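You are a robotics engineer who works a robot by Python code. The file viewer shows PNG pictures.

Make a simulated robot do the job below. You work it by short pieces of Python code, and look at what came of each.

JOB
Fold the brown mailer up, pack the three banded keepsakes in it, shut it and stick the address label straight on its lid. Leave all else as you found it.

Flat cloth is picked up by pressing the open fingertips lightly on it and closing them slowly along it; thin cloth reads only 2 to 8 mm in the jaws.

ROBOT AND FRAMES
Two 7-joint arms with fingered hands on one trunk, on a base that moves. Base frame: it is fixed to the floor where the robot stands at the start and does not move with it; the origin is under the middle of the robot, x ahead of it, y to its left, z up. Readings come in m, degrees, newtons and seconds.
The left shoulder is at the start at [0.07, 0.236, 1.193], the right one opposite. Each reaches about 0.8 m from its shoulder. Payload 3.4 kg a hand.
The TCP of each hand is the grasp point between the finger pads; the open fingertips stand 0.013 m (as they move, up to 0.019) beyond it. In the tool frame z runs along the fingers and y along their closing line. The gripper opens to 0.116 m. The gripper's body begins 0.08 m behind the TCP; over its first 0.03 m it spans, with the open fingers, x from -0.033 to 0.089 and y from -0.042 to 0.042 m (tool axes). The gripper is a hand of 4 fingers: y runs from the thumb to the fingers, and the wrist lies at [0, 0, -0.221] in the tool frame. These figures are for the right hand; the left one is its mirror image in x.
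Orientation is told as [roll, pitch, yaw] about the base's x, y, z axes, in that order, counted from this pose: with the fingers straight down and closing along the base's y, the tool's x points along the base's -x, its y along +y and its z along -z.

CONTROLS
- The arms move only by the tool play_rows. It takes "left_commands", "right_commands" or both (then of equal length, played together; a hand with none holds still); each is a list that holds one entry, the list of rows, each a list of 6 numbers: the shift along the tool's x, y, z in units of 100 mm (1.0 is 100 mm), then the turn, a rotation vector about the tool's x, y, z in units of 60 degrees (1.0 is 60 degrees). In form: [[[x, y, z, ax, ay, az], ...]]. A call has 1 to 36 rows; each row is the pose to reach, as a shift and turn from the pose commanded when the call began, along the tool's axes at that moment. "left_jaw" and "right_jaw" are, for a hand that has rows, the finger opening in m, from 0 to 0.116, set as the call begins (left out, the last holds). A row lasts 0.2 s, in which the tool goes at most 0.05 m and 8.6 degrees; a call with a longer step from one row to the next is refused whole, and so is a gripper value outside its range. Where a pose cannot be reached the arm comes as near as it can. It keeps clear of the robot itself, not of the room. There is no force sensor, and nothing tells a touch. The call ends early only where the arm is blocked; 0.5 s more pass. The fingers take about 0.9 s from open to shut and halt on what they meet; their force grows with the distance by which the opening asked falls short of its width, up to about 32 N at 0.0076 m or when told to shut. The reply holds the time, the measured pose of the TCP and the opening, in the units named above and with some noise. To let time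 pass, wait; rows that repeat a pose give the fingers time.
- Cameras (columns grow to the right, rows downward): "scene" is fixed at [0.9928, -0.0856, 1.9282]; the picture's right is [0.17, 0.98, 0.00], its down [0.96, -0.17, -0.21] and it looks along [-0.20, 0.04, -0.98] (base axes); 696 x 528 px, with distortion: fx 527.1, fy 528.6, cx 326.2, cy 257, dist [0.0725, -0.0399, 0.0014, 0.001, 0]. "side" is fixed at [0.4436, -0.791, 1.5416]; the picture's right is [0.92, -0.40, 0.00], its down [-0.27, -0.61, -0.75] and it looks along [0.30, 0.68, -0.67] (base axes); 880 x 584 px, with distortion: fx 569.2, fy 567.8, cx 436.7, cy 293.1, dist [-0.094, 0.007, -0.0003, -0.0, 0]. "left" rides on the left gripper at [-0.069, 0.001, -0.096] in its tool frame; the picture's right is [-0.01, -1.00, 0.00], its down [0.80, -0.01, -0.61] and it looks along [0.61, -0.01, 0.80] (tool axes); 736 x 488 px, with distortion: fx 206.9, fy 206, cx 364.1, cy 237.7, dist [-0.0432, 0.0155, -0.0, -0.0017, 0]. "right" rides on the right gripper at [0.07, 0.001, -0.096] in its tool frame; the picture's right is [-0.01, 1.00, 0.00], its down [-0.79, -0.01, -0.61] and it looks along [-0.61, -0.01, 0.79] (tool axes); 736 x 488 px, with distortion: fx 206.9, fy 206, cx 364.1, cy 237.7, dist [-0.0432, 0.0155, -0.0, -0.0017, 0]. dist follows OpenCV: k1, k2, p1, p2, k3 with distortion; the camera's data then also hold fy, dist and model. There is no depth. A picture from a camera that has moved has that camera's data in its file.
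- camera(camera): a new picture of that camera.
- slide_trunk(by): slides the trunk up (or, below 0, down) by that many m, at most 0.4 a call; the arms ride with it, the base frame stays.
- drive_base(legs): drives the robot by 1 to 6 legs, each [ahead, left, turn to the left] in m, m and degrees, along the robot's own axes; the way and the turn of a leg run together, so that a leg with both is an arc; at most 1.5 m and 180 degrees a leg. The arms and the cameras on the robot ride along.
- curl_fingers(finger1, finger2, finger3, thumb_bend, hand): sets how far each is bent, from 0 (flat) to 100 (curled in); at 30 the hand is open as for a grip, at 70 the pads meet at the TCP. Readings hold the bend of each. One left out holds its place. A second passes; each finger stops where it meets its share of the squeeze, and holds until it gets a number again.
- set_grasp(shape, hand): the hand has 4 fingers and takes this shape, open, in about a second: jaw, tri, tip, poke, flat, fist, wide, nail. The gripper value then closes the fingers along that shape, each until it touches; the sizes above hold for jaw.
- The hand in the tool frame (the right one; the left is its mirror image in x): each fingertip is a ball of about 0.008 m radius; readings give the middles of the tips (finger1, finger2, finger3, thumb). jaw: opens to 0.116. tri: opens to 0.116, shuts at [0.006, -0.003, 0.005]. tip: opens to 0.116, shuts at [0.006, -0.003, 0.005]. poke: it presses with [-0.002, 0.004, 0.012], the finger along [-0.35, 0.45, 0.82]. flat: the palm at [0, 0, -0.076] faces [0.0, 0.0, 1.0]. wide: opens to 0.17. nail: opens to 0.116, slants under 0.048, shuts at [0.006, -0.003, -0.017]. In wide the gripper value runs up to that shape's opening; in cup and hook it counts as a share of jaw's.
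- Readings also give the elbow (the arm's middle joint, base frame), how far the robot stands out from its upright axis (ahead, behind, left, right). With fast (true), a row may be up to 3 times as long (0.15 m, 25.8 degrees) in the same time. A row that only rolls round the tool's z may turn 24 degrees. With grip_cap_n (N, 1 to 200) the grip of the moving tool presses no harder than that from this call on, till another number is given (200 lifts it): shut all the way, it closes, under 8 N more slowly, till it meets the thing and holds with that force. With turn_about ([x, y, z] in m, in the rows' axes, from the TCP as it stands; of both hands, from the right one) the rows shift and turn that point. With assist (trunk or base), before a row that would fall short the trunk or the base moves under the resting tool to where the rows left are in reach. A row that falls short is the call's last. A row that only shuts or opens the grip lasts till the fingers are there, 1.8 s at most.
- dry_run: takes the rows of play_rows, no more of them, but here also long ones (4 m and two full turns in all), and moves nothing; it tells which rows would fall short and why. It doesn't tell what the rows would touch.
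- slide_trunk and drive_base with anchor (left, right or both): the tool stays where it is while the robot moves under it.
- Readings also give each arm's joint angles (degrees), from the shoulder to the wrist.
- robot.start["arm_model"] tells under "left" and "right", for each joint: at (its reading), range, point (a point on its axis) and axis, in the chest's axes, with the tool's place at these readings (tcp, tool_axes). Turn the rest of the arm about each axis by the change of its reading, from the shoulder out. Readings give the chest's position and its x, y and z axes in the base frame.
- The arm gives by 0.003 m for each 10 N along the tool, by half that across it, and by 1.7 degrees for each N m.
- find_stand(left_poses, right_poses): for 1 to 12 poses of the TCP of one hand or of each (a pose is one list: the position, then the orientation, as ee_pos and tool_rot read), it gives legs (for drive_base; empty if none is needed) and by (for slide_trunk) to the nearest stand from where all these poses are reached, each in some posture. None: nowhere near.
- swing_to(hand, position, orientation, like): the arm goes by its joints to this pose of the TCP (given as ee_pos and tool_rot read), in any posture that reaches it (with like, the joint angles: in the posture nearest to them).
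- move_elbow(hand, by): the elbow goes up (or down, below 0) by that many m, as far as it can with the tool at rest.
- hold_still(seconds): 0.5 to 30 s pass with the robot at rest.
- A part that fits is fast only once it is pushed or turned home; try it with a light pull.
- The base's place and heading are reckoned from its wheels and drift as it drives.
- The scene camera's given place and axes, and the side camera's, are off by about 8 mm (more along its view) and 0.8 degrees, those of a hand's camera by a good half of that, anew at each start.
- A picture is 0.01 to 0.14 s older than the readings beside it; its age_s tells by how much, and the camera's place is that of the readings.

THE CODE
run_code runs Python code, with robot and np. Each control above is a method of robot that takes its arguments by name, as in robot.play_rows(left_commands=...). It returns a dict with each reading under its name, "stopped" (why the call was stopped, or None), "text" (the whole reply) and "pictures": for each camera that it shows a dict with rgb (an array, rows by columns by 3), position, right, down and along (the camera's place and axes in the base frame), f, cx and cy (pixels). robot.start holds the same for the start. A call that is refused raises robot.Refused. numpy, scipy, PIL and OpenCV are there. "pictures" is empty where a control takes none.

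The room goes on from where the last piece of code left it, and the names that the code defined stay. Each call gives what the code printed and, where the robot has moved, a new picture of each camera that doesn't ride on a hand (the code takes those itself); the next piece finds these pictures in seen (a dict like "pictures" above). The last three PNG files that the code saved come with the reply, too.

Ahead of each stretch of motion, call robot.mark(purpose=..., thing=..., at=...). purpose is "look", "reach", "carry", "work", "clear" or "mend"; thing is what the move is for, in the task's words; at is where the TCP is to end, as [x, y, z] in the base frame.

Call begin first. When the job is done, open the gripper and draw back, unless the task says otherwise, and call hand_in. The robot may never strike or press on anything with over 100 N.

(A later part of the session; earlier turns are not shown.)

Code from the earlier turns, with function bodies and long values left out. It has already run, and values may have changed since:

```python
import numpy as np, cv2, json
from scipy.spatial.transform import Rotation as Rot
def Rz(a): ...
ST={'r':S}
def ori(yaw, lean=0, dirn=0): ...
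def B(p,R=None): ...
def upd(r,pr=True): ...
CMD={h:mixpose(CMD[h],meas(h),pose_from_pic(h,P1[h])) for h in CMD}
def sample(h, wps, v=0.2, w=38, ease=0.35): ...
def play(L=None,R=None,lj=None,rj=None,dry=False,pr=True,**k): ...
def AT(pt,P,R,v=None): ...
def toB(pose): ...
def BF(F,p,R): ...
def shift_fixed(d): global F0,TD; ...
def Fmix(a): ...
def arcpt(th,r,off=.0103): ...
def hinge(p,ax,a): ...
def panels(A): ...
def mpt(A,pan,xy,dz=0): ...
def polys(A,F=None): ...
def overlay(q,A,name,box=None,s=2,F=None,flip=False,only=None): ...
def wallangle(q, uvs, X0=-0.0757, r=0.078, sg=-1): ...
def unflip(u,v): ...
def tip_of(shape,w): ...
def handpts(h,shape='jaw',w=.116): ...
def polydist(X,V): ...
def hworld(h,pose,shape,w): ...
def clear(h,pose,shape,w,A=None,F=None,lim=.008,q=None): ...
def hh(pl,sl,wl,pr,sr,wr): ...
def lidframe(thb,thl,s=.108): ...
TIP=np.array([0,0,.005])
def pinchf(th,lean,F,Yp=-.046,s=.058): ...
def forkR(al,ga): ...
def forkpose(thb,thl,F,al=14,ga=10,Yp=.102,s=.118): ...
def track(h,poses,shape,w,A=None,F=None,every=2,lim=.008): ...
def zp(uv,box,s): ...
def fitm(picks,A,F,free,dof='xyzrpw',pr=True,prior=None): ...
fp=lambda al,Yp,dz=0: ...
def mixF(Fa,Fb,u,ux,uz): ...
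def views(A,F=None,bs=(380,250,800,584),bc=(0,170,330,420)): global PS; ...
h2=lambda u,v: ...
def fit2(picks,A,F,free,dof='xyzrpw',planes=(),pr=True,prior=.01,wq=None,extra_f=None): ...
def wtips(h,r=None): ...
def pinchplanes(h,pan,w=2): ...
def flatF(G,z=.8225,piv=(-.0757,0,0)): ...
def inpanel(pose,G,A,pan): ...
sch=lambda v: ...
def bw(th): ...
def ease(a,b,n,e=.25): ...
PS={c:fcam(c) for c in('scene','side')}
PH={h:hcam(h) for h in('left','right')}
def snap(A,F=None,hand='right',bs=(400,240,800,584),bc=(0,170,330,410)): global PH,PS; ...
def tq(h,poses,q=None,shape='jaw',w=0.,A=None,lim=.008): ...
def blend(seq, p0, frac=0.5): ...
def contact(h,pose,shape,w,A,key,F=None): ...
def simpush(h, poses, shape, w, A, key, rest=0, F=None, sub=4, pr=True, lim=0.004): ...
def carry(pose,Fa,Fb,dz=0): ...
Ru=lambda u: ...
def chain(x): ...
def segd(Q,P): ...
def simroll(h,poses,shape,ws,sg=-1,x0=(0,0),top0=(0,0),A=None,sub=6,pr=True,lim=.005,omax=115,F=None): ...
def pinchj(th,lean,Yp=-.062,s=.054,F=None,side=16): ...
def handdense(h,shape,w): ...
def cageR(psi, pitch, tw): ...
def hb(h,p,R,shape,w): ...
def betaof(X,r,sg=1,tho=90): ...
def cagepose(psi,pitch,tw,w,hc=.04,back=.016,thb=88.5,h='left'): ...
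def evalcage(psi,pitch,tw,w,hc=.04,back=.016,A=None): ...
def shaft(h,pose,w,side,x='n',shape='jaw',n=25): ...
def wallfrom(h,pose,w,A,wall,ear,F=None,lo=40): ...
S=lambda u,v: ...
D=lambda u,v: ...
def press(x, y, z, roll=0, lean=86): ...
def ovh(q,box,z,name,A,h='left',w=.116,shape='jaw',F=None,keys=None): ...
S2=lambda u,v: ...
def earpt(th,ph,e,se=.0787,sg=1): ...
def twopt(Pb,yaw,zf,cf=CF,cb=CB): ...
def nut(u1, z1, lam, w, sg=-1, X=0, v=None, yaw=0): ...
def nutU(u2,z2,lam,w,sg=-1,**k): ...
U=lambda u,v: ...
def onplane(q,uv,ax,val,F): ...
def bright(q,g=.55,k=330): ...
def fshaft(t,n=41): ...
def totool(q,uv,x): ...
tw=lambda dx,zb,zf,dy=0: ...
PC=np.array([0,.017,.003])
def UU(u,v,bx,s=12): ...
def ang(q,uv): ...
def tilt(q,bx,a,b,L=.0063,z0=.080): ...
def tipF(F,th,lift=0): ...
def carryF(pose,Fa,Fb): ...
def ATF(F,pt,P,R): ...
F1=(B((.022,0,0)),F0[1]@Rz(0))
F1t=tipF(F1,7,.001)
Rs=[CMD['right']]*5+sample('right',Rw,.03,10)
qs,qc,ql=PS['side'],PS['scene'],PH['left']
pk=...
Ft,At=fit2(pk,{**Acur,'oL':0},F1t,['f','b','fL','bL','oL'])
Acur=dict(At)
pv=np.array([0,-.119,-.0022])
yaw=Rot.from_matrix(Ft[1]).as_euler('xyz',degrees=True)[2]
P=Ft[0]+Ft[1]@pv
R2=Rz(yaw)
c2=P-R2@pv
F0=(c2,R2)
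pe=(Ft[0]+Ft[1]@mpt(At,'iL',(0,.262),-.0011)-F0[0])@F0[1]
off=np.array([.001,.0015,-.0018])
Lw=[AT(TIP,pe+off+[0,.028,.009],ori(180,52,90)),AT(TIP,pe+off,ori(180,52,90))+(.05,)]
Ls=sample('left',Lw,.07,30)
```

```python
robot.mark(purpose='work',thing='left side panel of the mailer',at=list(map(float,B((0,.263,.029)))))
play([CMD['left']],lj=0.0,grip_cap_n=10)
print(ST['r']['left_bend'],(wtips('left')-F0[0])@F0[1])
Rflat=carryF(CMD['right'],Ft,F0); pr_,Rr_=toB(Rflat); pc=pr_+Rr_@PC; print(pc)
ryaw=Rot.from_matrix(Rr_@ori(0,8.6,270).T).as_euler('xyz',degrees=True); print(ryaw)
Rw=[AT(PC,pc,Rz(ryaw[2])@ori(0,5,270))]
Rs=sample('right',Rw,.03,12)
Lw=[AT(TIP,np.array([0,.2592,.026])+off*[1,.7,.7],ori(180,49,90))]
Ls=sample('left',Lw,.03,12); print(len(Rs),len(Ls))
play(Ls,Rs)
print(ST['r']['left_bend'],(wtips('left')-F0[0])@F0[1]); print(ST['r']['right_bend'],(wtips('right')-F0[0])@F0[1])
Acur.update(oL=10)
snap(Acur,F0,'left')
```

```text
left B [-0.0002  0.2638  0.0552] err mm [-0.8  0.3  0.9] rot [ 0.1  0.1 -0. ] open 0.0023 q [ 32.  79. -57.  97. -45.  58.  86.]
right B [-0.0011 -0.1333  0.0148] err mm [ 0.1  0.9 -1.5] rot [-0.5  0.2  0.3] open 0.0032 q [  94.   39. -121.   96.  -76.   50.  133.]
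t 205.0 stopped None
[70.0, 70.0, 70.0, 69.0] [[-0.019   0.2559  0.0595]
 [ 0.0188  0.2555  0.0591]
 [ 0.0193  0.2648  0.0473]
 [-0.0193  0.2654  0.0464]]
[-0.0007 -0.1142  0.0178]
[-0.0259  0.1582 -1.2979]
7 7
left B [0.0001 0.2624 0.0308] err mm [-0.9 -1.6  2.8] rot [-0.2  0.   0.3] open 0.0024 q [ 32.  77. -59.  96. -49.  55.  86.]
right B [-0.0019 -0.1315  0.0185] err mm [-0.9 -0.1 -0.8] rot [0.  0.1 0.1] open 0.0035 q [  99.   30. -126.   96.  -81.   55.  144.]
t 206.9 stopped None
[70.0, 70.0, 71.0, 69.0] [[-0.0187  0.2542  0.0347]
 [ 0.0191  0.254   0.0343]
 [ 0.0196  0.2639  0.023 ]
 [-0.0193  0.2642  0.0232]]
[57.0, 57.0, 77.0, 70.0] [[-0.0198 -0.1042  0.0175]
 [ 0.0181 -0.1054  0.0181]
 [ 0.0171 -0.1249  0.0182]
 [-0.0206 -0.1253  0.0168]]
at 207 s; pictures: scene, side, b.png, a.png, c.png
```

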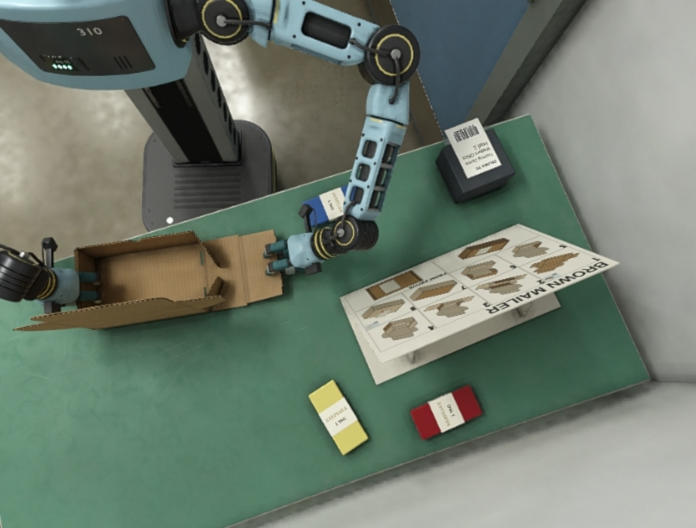

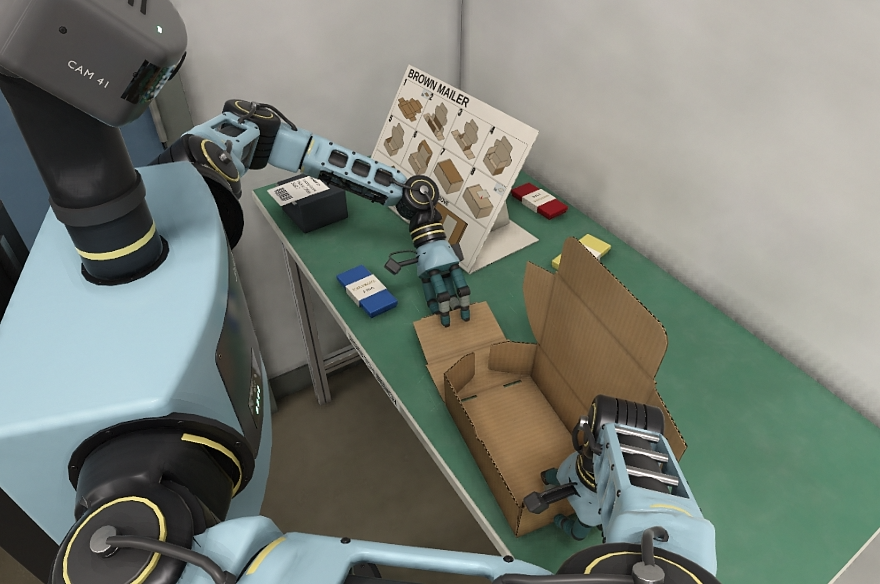

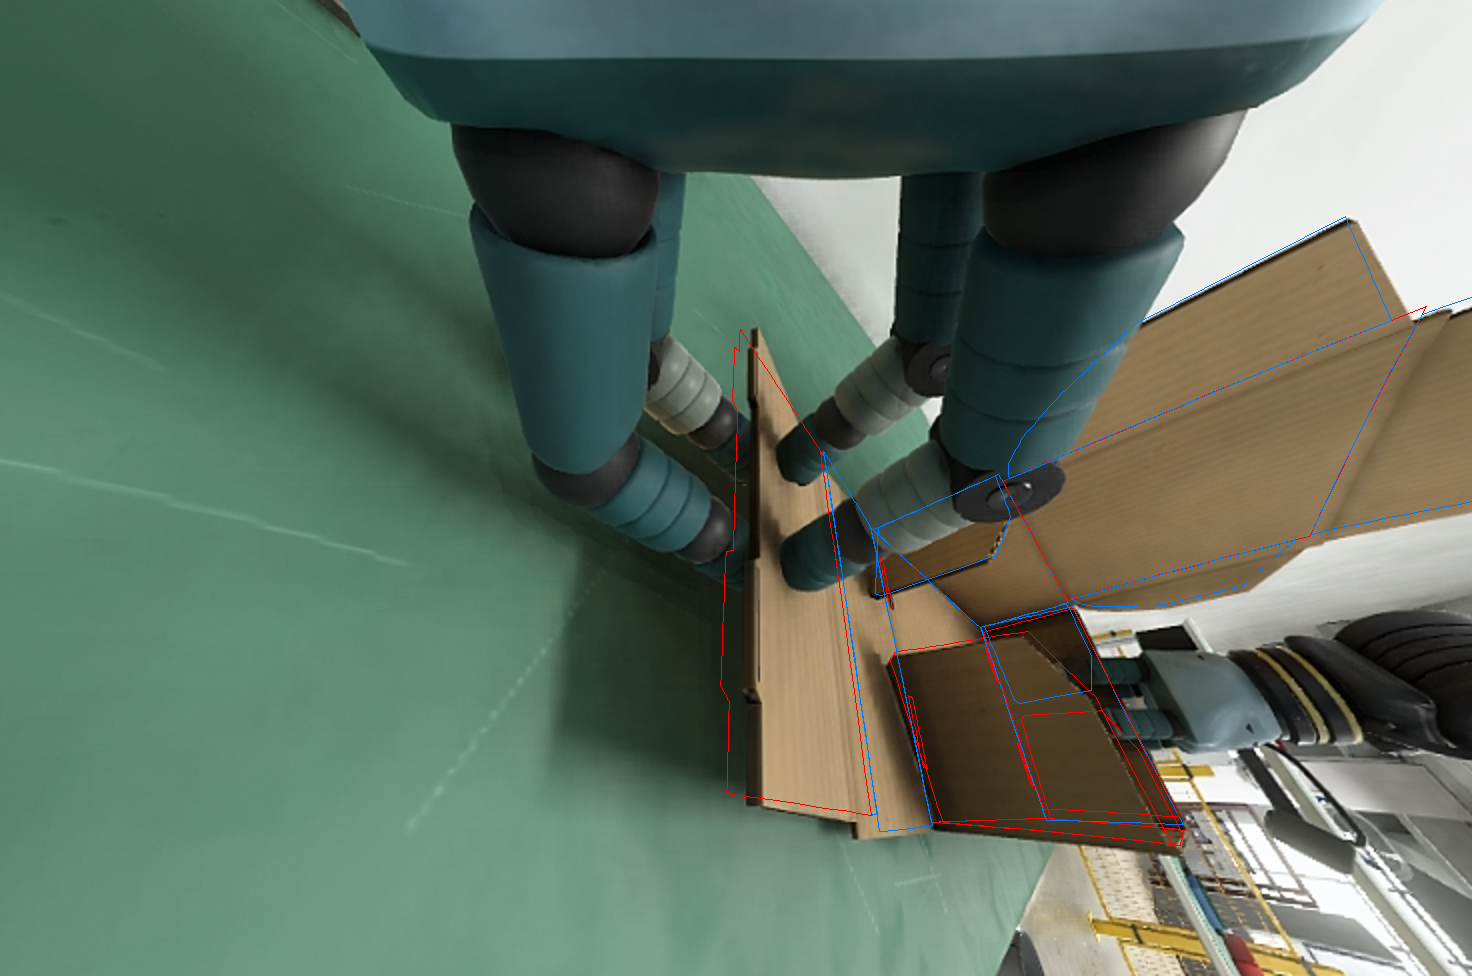

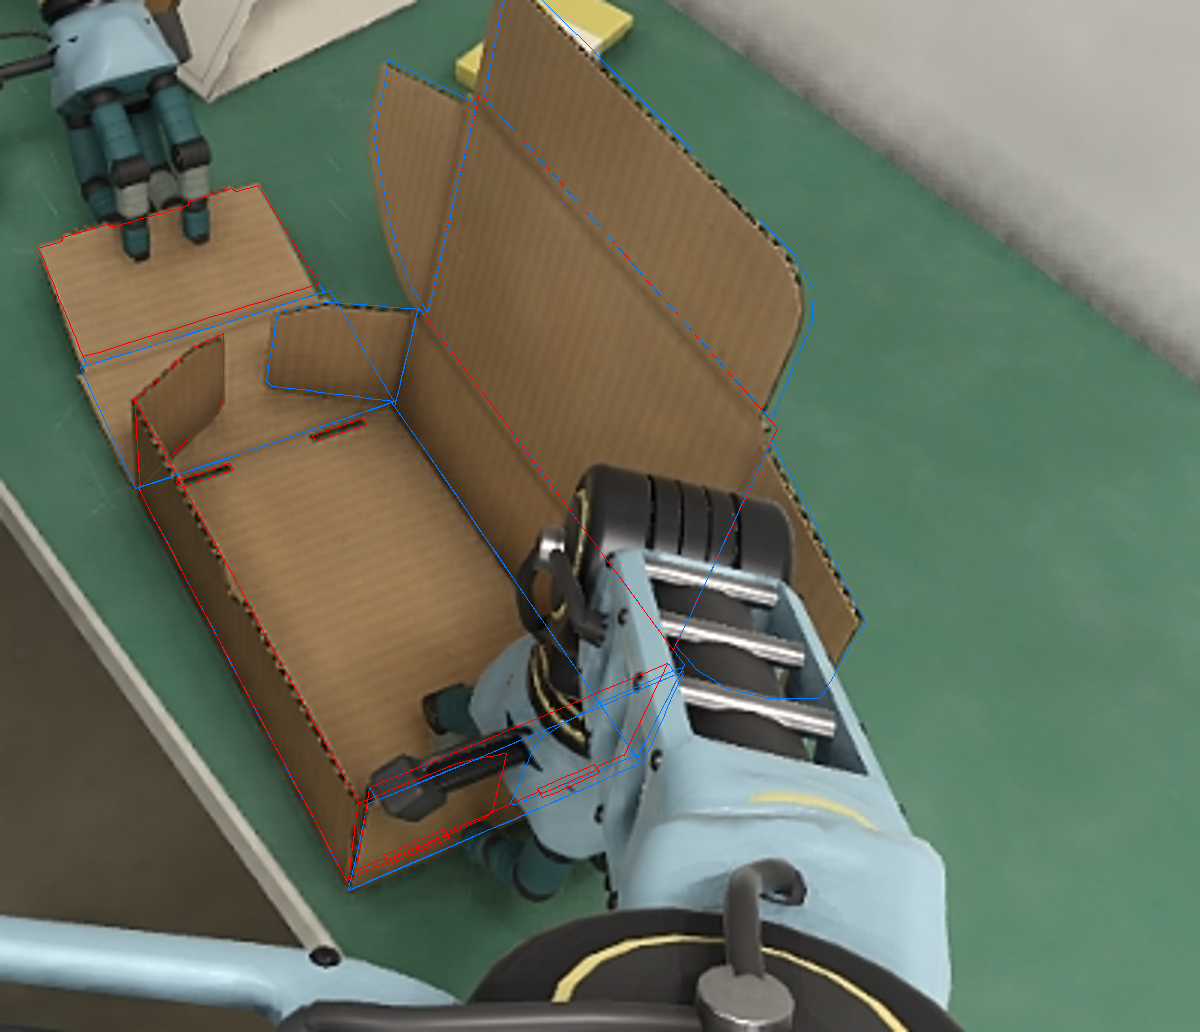

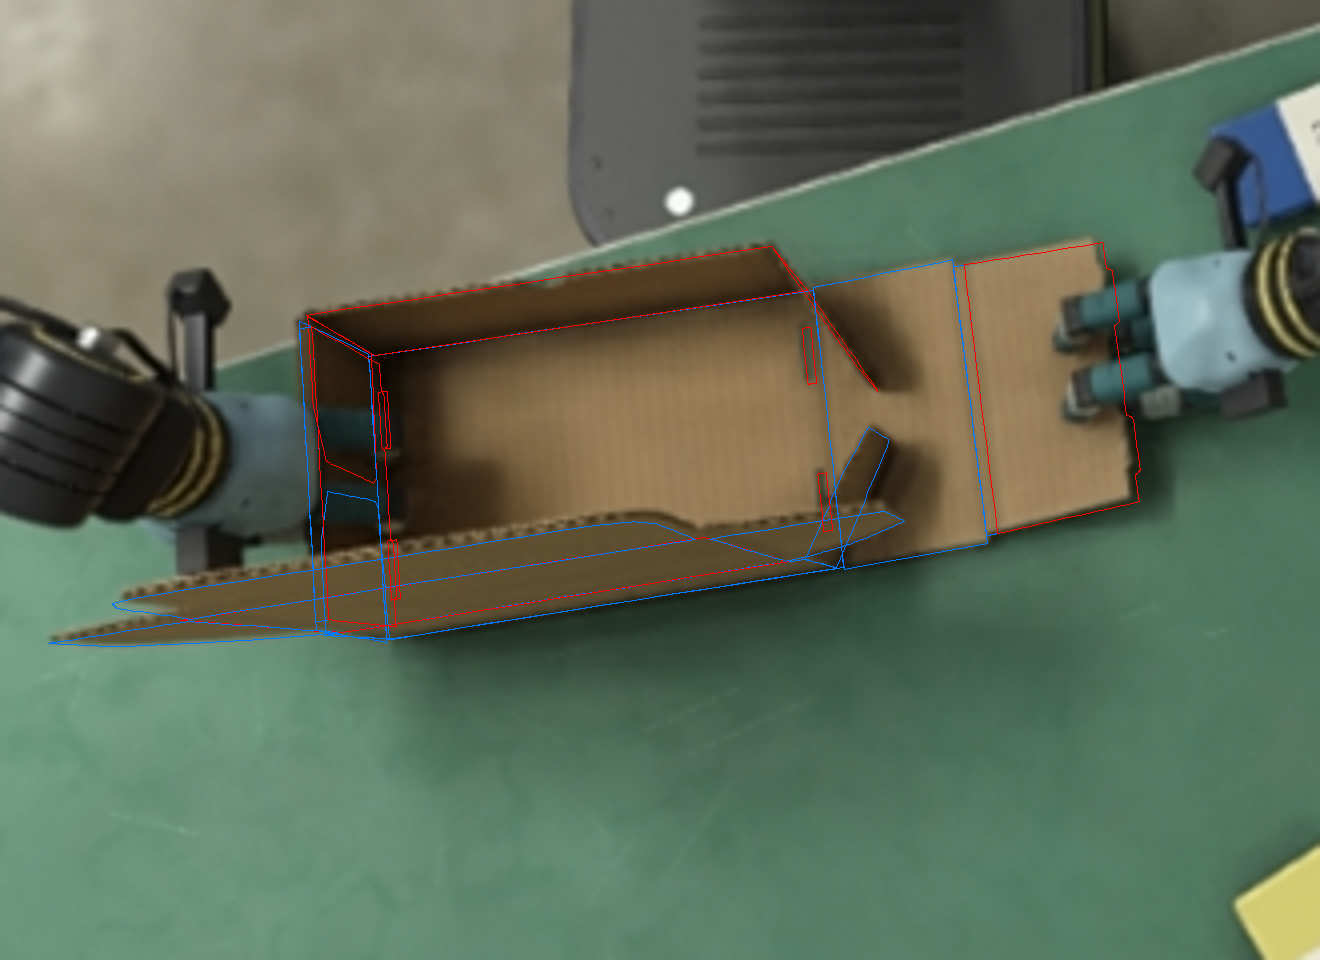

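```python
robot.mark(purpose='clear',thing='right side wall of the mailer',at=list(map(float,CMD['right'][0])))
r=robot.curl_fingers(hand='right',finger1=42,finger2=42); upd(r)
print(ST['r']['right_bend'],(wtips('right')-F0[0])@F0[1])
Acur.update(oL=3,sL=9,iL=9)
snap(Acur,F0,'right')
```

```text
left B [0.0002 0.2629 0.0311] err mm [-0.8 -1.1  3.1] rot [-0.2  0.1  0.3] open 0.0024 q [ 32.  77. -58.  96. -49.  55.  86.]
right B [-0.0012 -0.1325  0.0182] err mm [-0.1 -1.1 -1.1] rot [-0.   0.   0.2] open 0.025 q [  99.   31. -126.   96.  -81.   55.  144.]
t 207.9 stopped None
[44.0, 44.0, 77.0, 70.0] [[-0.0195 -0.0857  0.0178]
 [ 0.019  -0.087   0.0182]
 [ 0.0179 -0.1268  0.0167]
 [-0.0198 -0.1254  0.0154]]
at 208 s; pictures: scene, side, b.png, a.png, c.png
```

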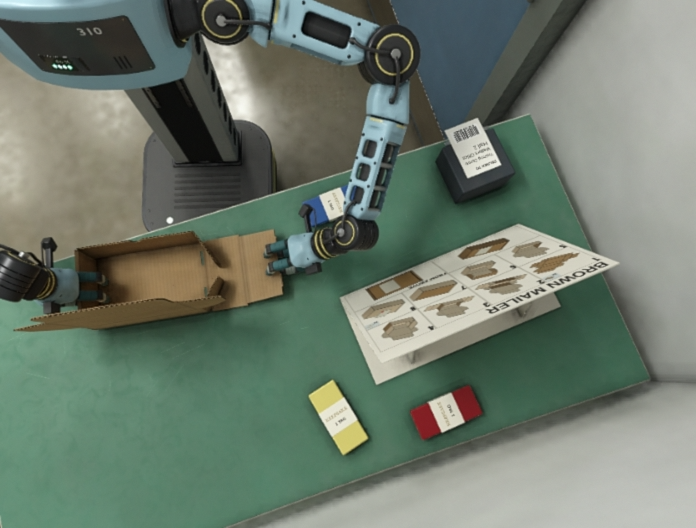

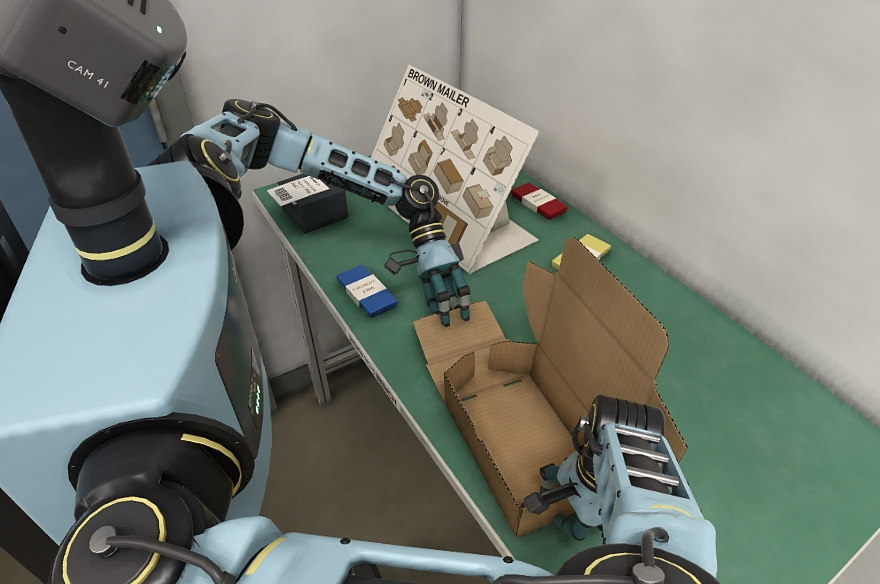

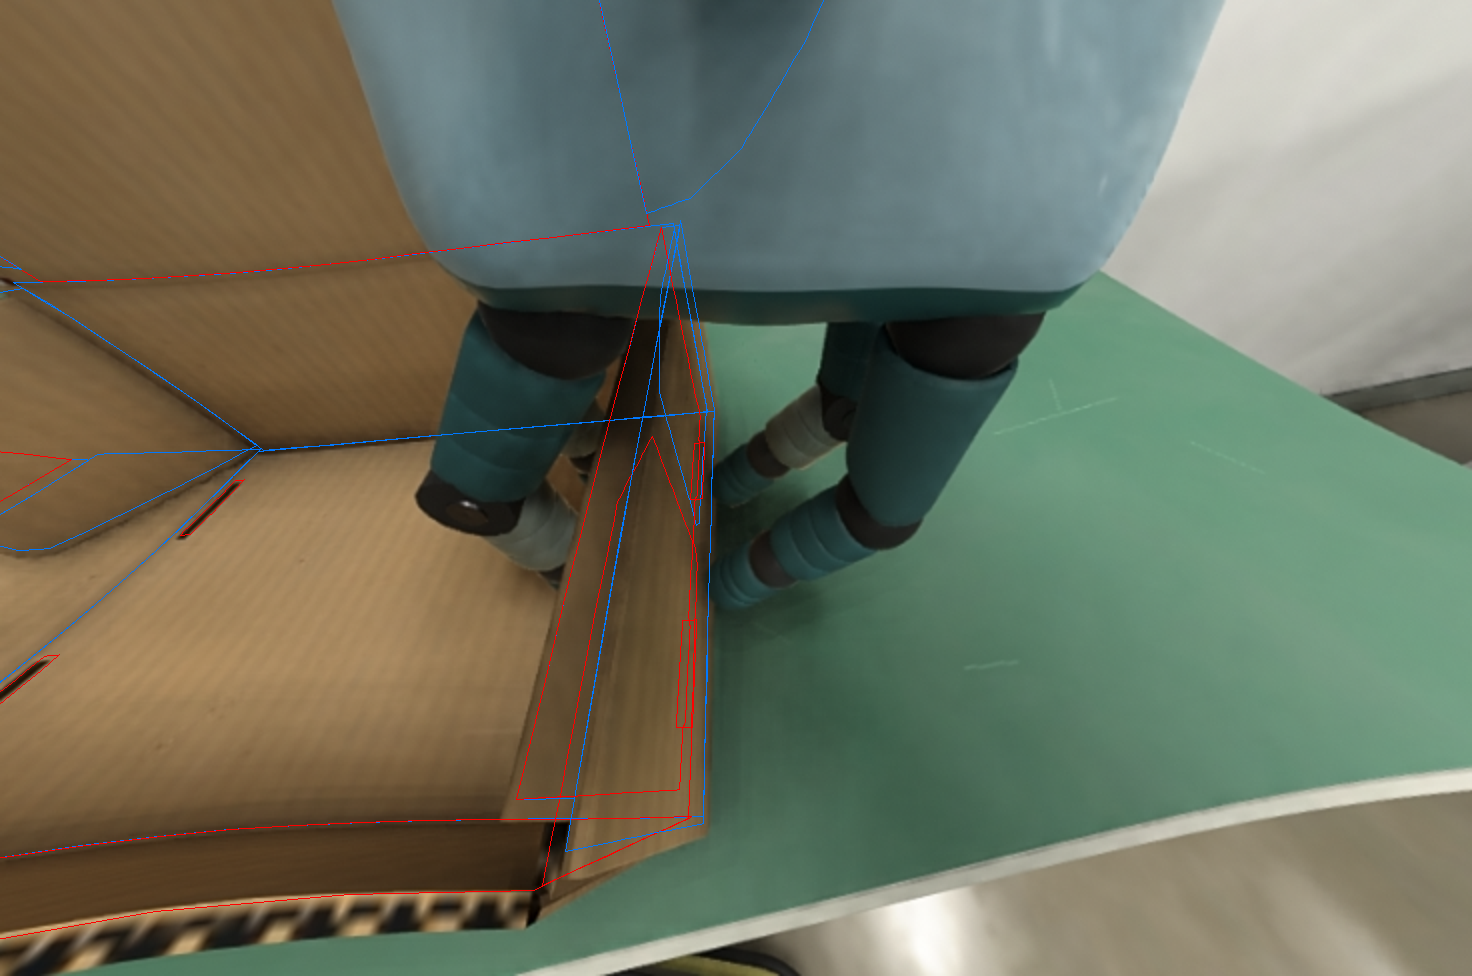

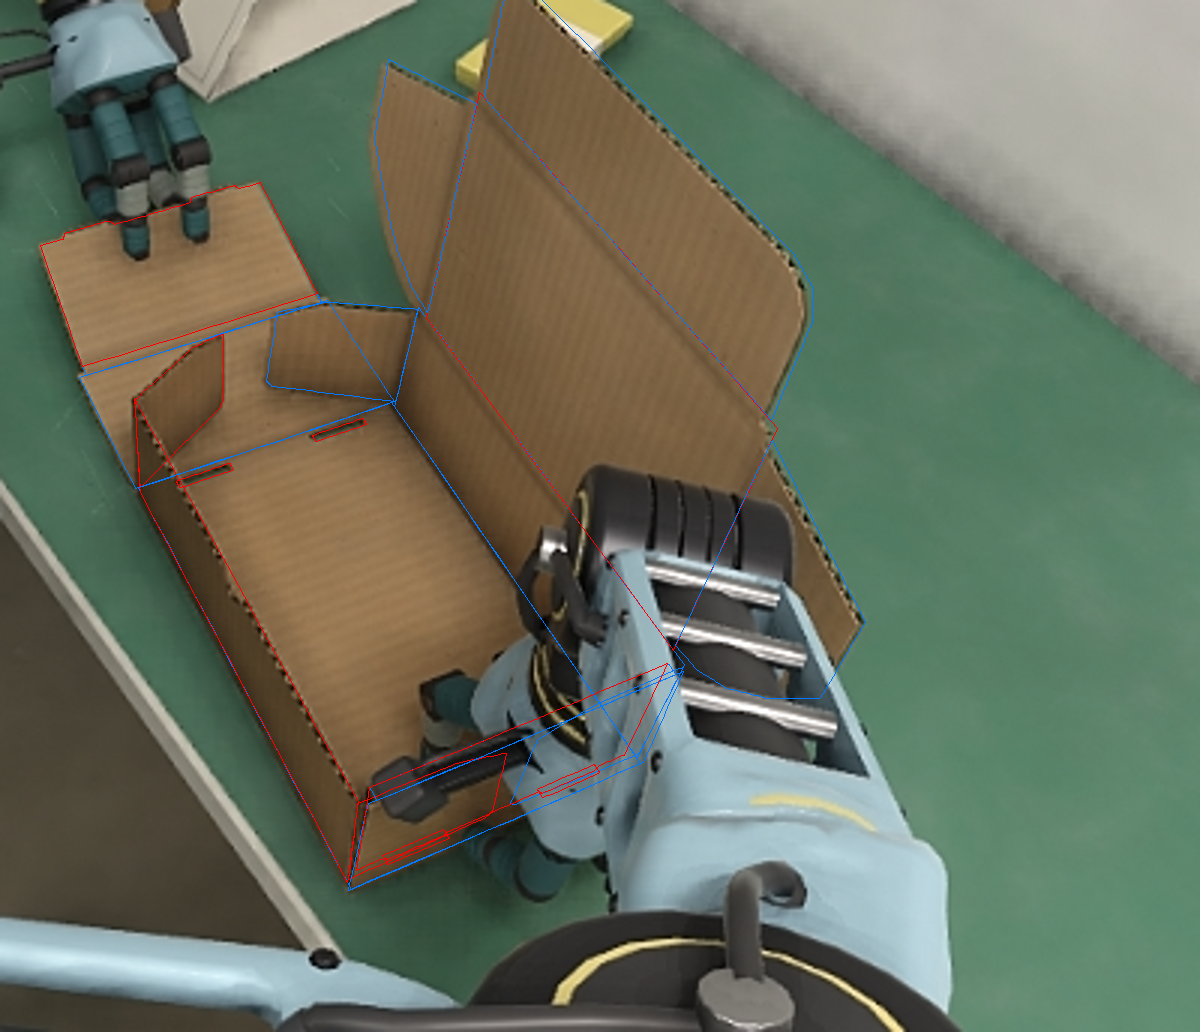

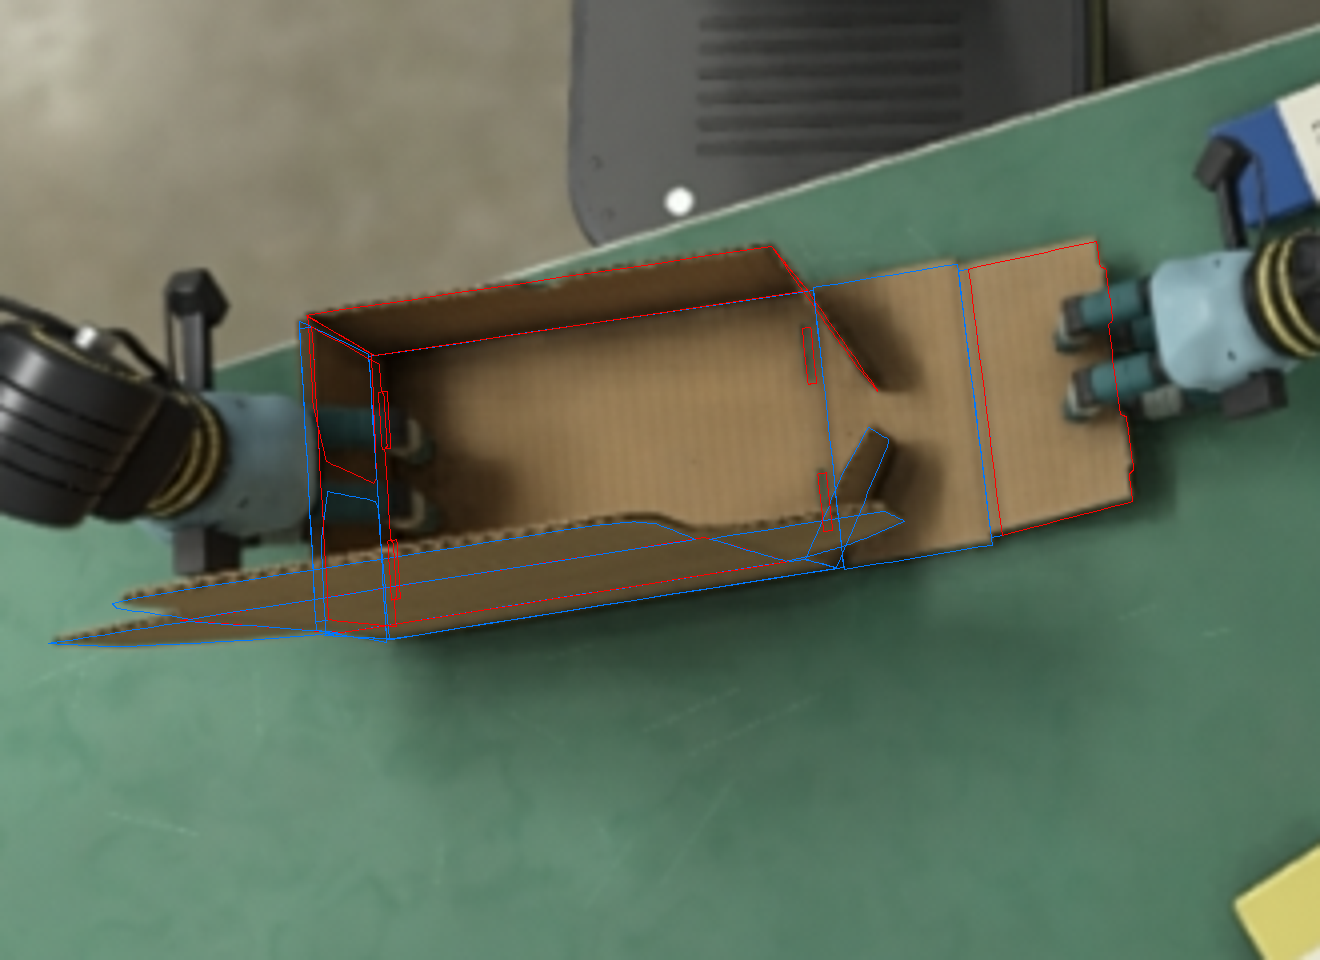

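```python
overlay(bright(PH['left'],.6,330),Acur,'a.png',(120,60,270,200),7,F=F0,flip=True,only=['none'])
overlay(bright(PS['scene'],.6,330),Acur,'b.png',(60,235,140,335),10,F=F0,only=['none'])
IT=np.array([0,-.066,.005]); OTR=np.array([0,.066,.005])
pr_,Rr_=toB(CMD['right'])
Rw=[B(pr_+[0,.004,.035],ori(0,3,270)),AT(TIP,(-.001,-.105,.105),ori(0,3,270)),AT(TIP,(-.001,.0,.112),ori(0,9,270)),AT(OTR,(0,.150,.105),ori(0,17,270)),AT(OTR,(0,.166,.080),ori(0,19,270))]
Rs=sample('right',Rw,.2,38); print(len(Rs))
track('right',Rs,'jaw',.116,Acur,F0,every=1,lim=.012)
play(None,Rs,dry=True)
```

```text
10
  r 0 [ 100.   30. -125.   96.  -80.   56.  143.] 0.0 0.0 ['sR:prox+n 10', 'iR:prox+n 10']
  r 1 [ 104.   30. -123.   98.  -78.   60.  144.] 0.0 0.0 []
  r 2 [ 108.   30. -121.   99.  -75.   64.  144.] 0.0 0.0 []
  r 3 [ 108.   26. -118.   98.  -73.   64.  147.] 0.0 0.0 []
  r 4 [ 106.   21. -116.   95.  -72.   63.  149.] 0.0 0.0 []
  r 5 [ 105.   16. -114.   92.  -71.   62.  151.] 0.0 0.0 []
  r 6 [ 103.   11. -113.   88.  -70.   59.  153.] 0.0 0.0 []
  r 7 [  99.    7. -112.   84.  -71.   56.  153.] 0.0 0.0 []
  r 8 [  95.    4. -113.   81.  -72.   52.  153.] 0.0 0.0 []
  r 9 [  94.    3. -113.   80.  -72.   51.  152.] 0.0 0.0 []
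10 rows: every row is in reach
right fingertips at the last pose, as now bent (base frame): [[0.737, -0.28, 0.896], [0.775, -0.281, 0.896], [0.774, -0.319, 0.885], [0.736, -0.318, 0.884]]
at 208 s; pictures: scene, side, a.png, b.png
```

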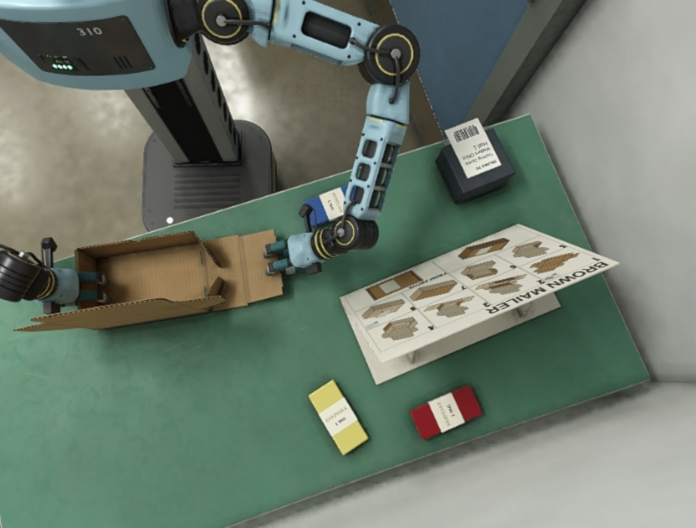

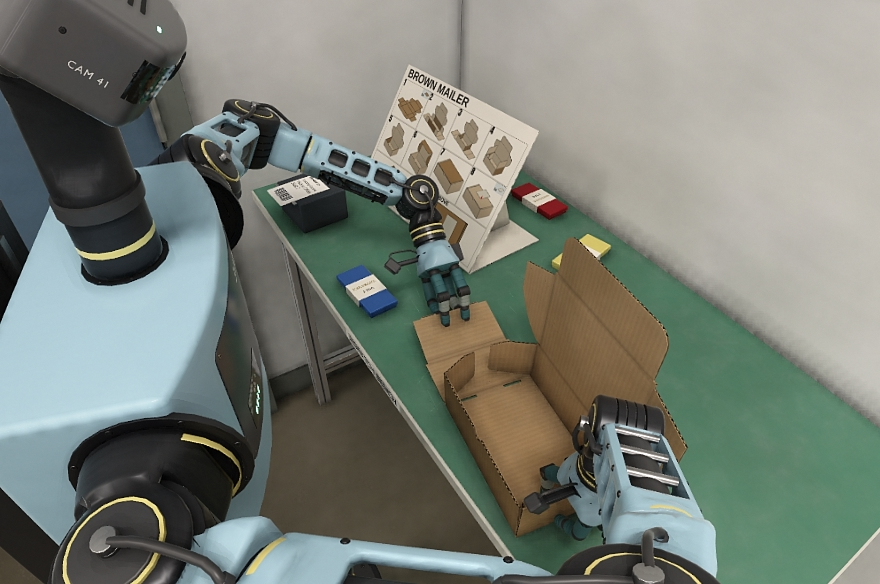

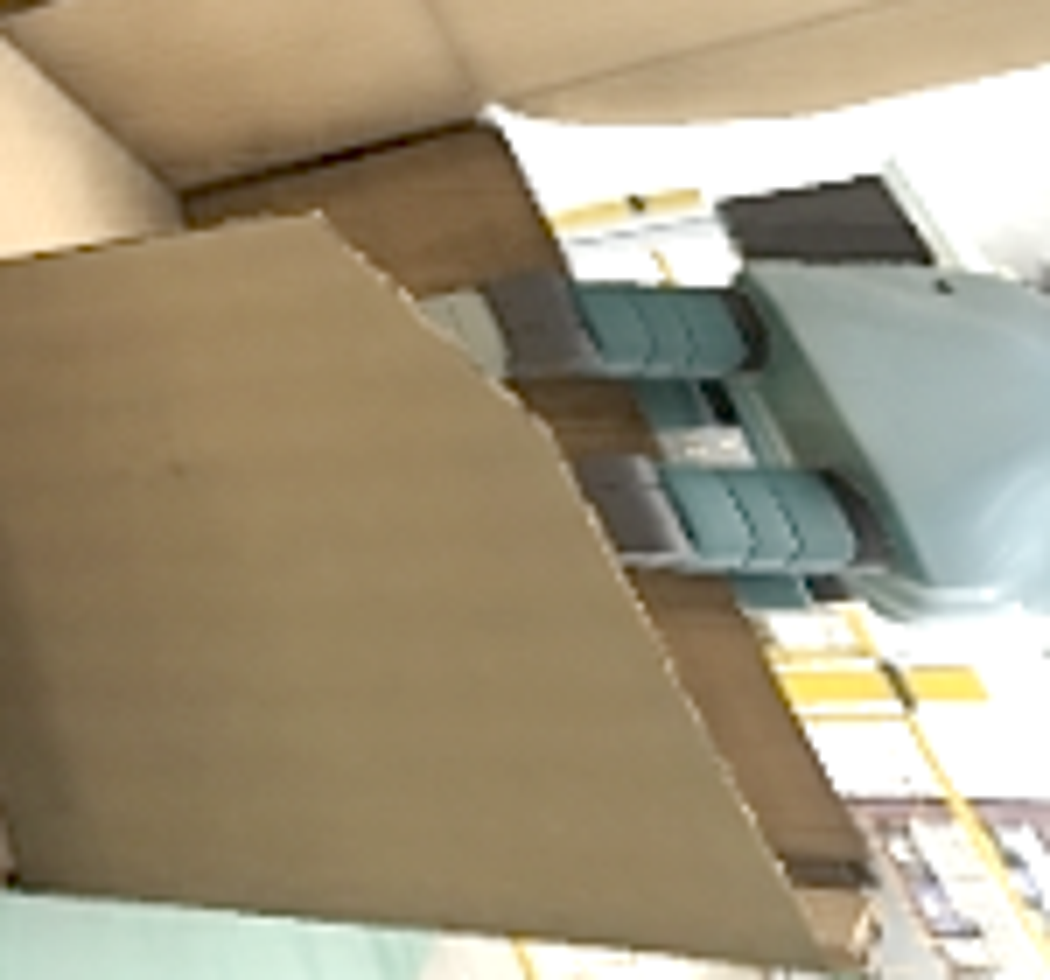

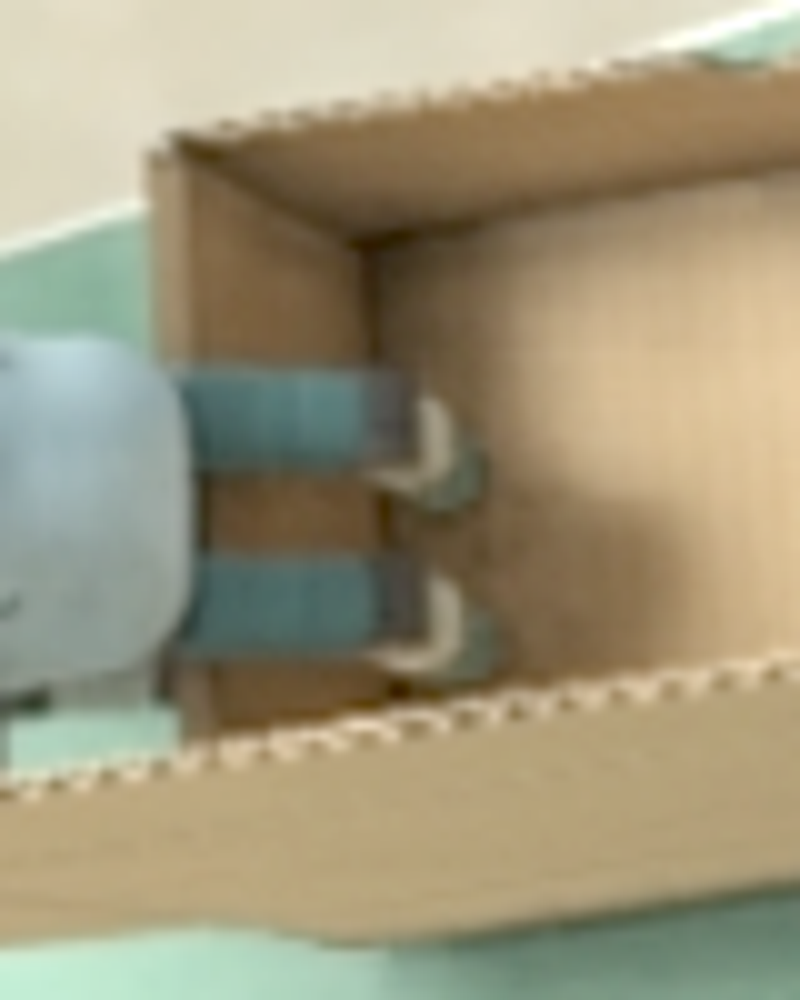

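```python
Rw=[B(pr_+[0,.004,.035],ori(0,3,270)),AT(TIP,(-.001,-.105,.105),ori(0,3,270)),AT(TIP,(-.001,.0,.112),ori(0,9,270)),AT(OTR,(.001,.150,.105),ori(0,17,270)),AT(OTR,(.001,.167,.082),ori(0,19,270))+(.12,),
    AT(OTR,(.001,.165,.060),ori(0,19,270))+(.07,),AT(OTR,(.001,.150,.057),ori(0,19,270))+(.06,),AT(OTR,(.001,.114,.056),ori(0,19,270))+(.06,),AT(IT,(.001,-.013,.0055),ori(0,19,270))+(.03,)]
Rs=sample('right',Rw,.2,38); print(len(Rs))
robot.mark(purpose='work',thing='left ears of the mailer',at=list(map(float,Rw[-1][0])))
play(None,Rs,rj=.116)
print(ST['r']['right_bend'],(wtips('right')-F0[0])@F0[1]); print((wtips('left')-F0[0])@F0[1])
Acur.update(fL=100,bL=100,oL=7,sL=5,iL=5)
snap(Acur,F0,'right')
```

```text
18
left B [-0.      0.2629  0.0309] err mm [-1.  -1.1  2.9] rot [-0.2  0.1  0.3] open 0.0015 q [ 32.  77. -59.  96. -49.  55.  86.]
right B [0.     0.0491 0.0335] err mm [-1.   1.3  1.8] rot [-0.2  0.   0.2] open 0.1158 q [  93.   12. -116.   86.  -75.   48.  149.]
t 212.1 stopped None
[30.0, 30.0, 30.0, 29.0] [[-0.0184  0.113   0.0497]
 [ 0.0196  0.1138  0.05  ]
 [ 0.019  -0.0119  0.008 ]
 [-0.0193 -0.0112  0.0073]]
[[-0.0188  0.2547  0.0348]
 [ 0.019   0.2545  0.0344]
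 [ 0.0194  0.2644  0.0231]
 [-0.018   0.2636  0.0232]]
at 212 s; pictures: scene, side, b.png, a.png, c.png
```

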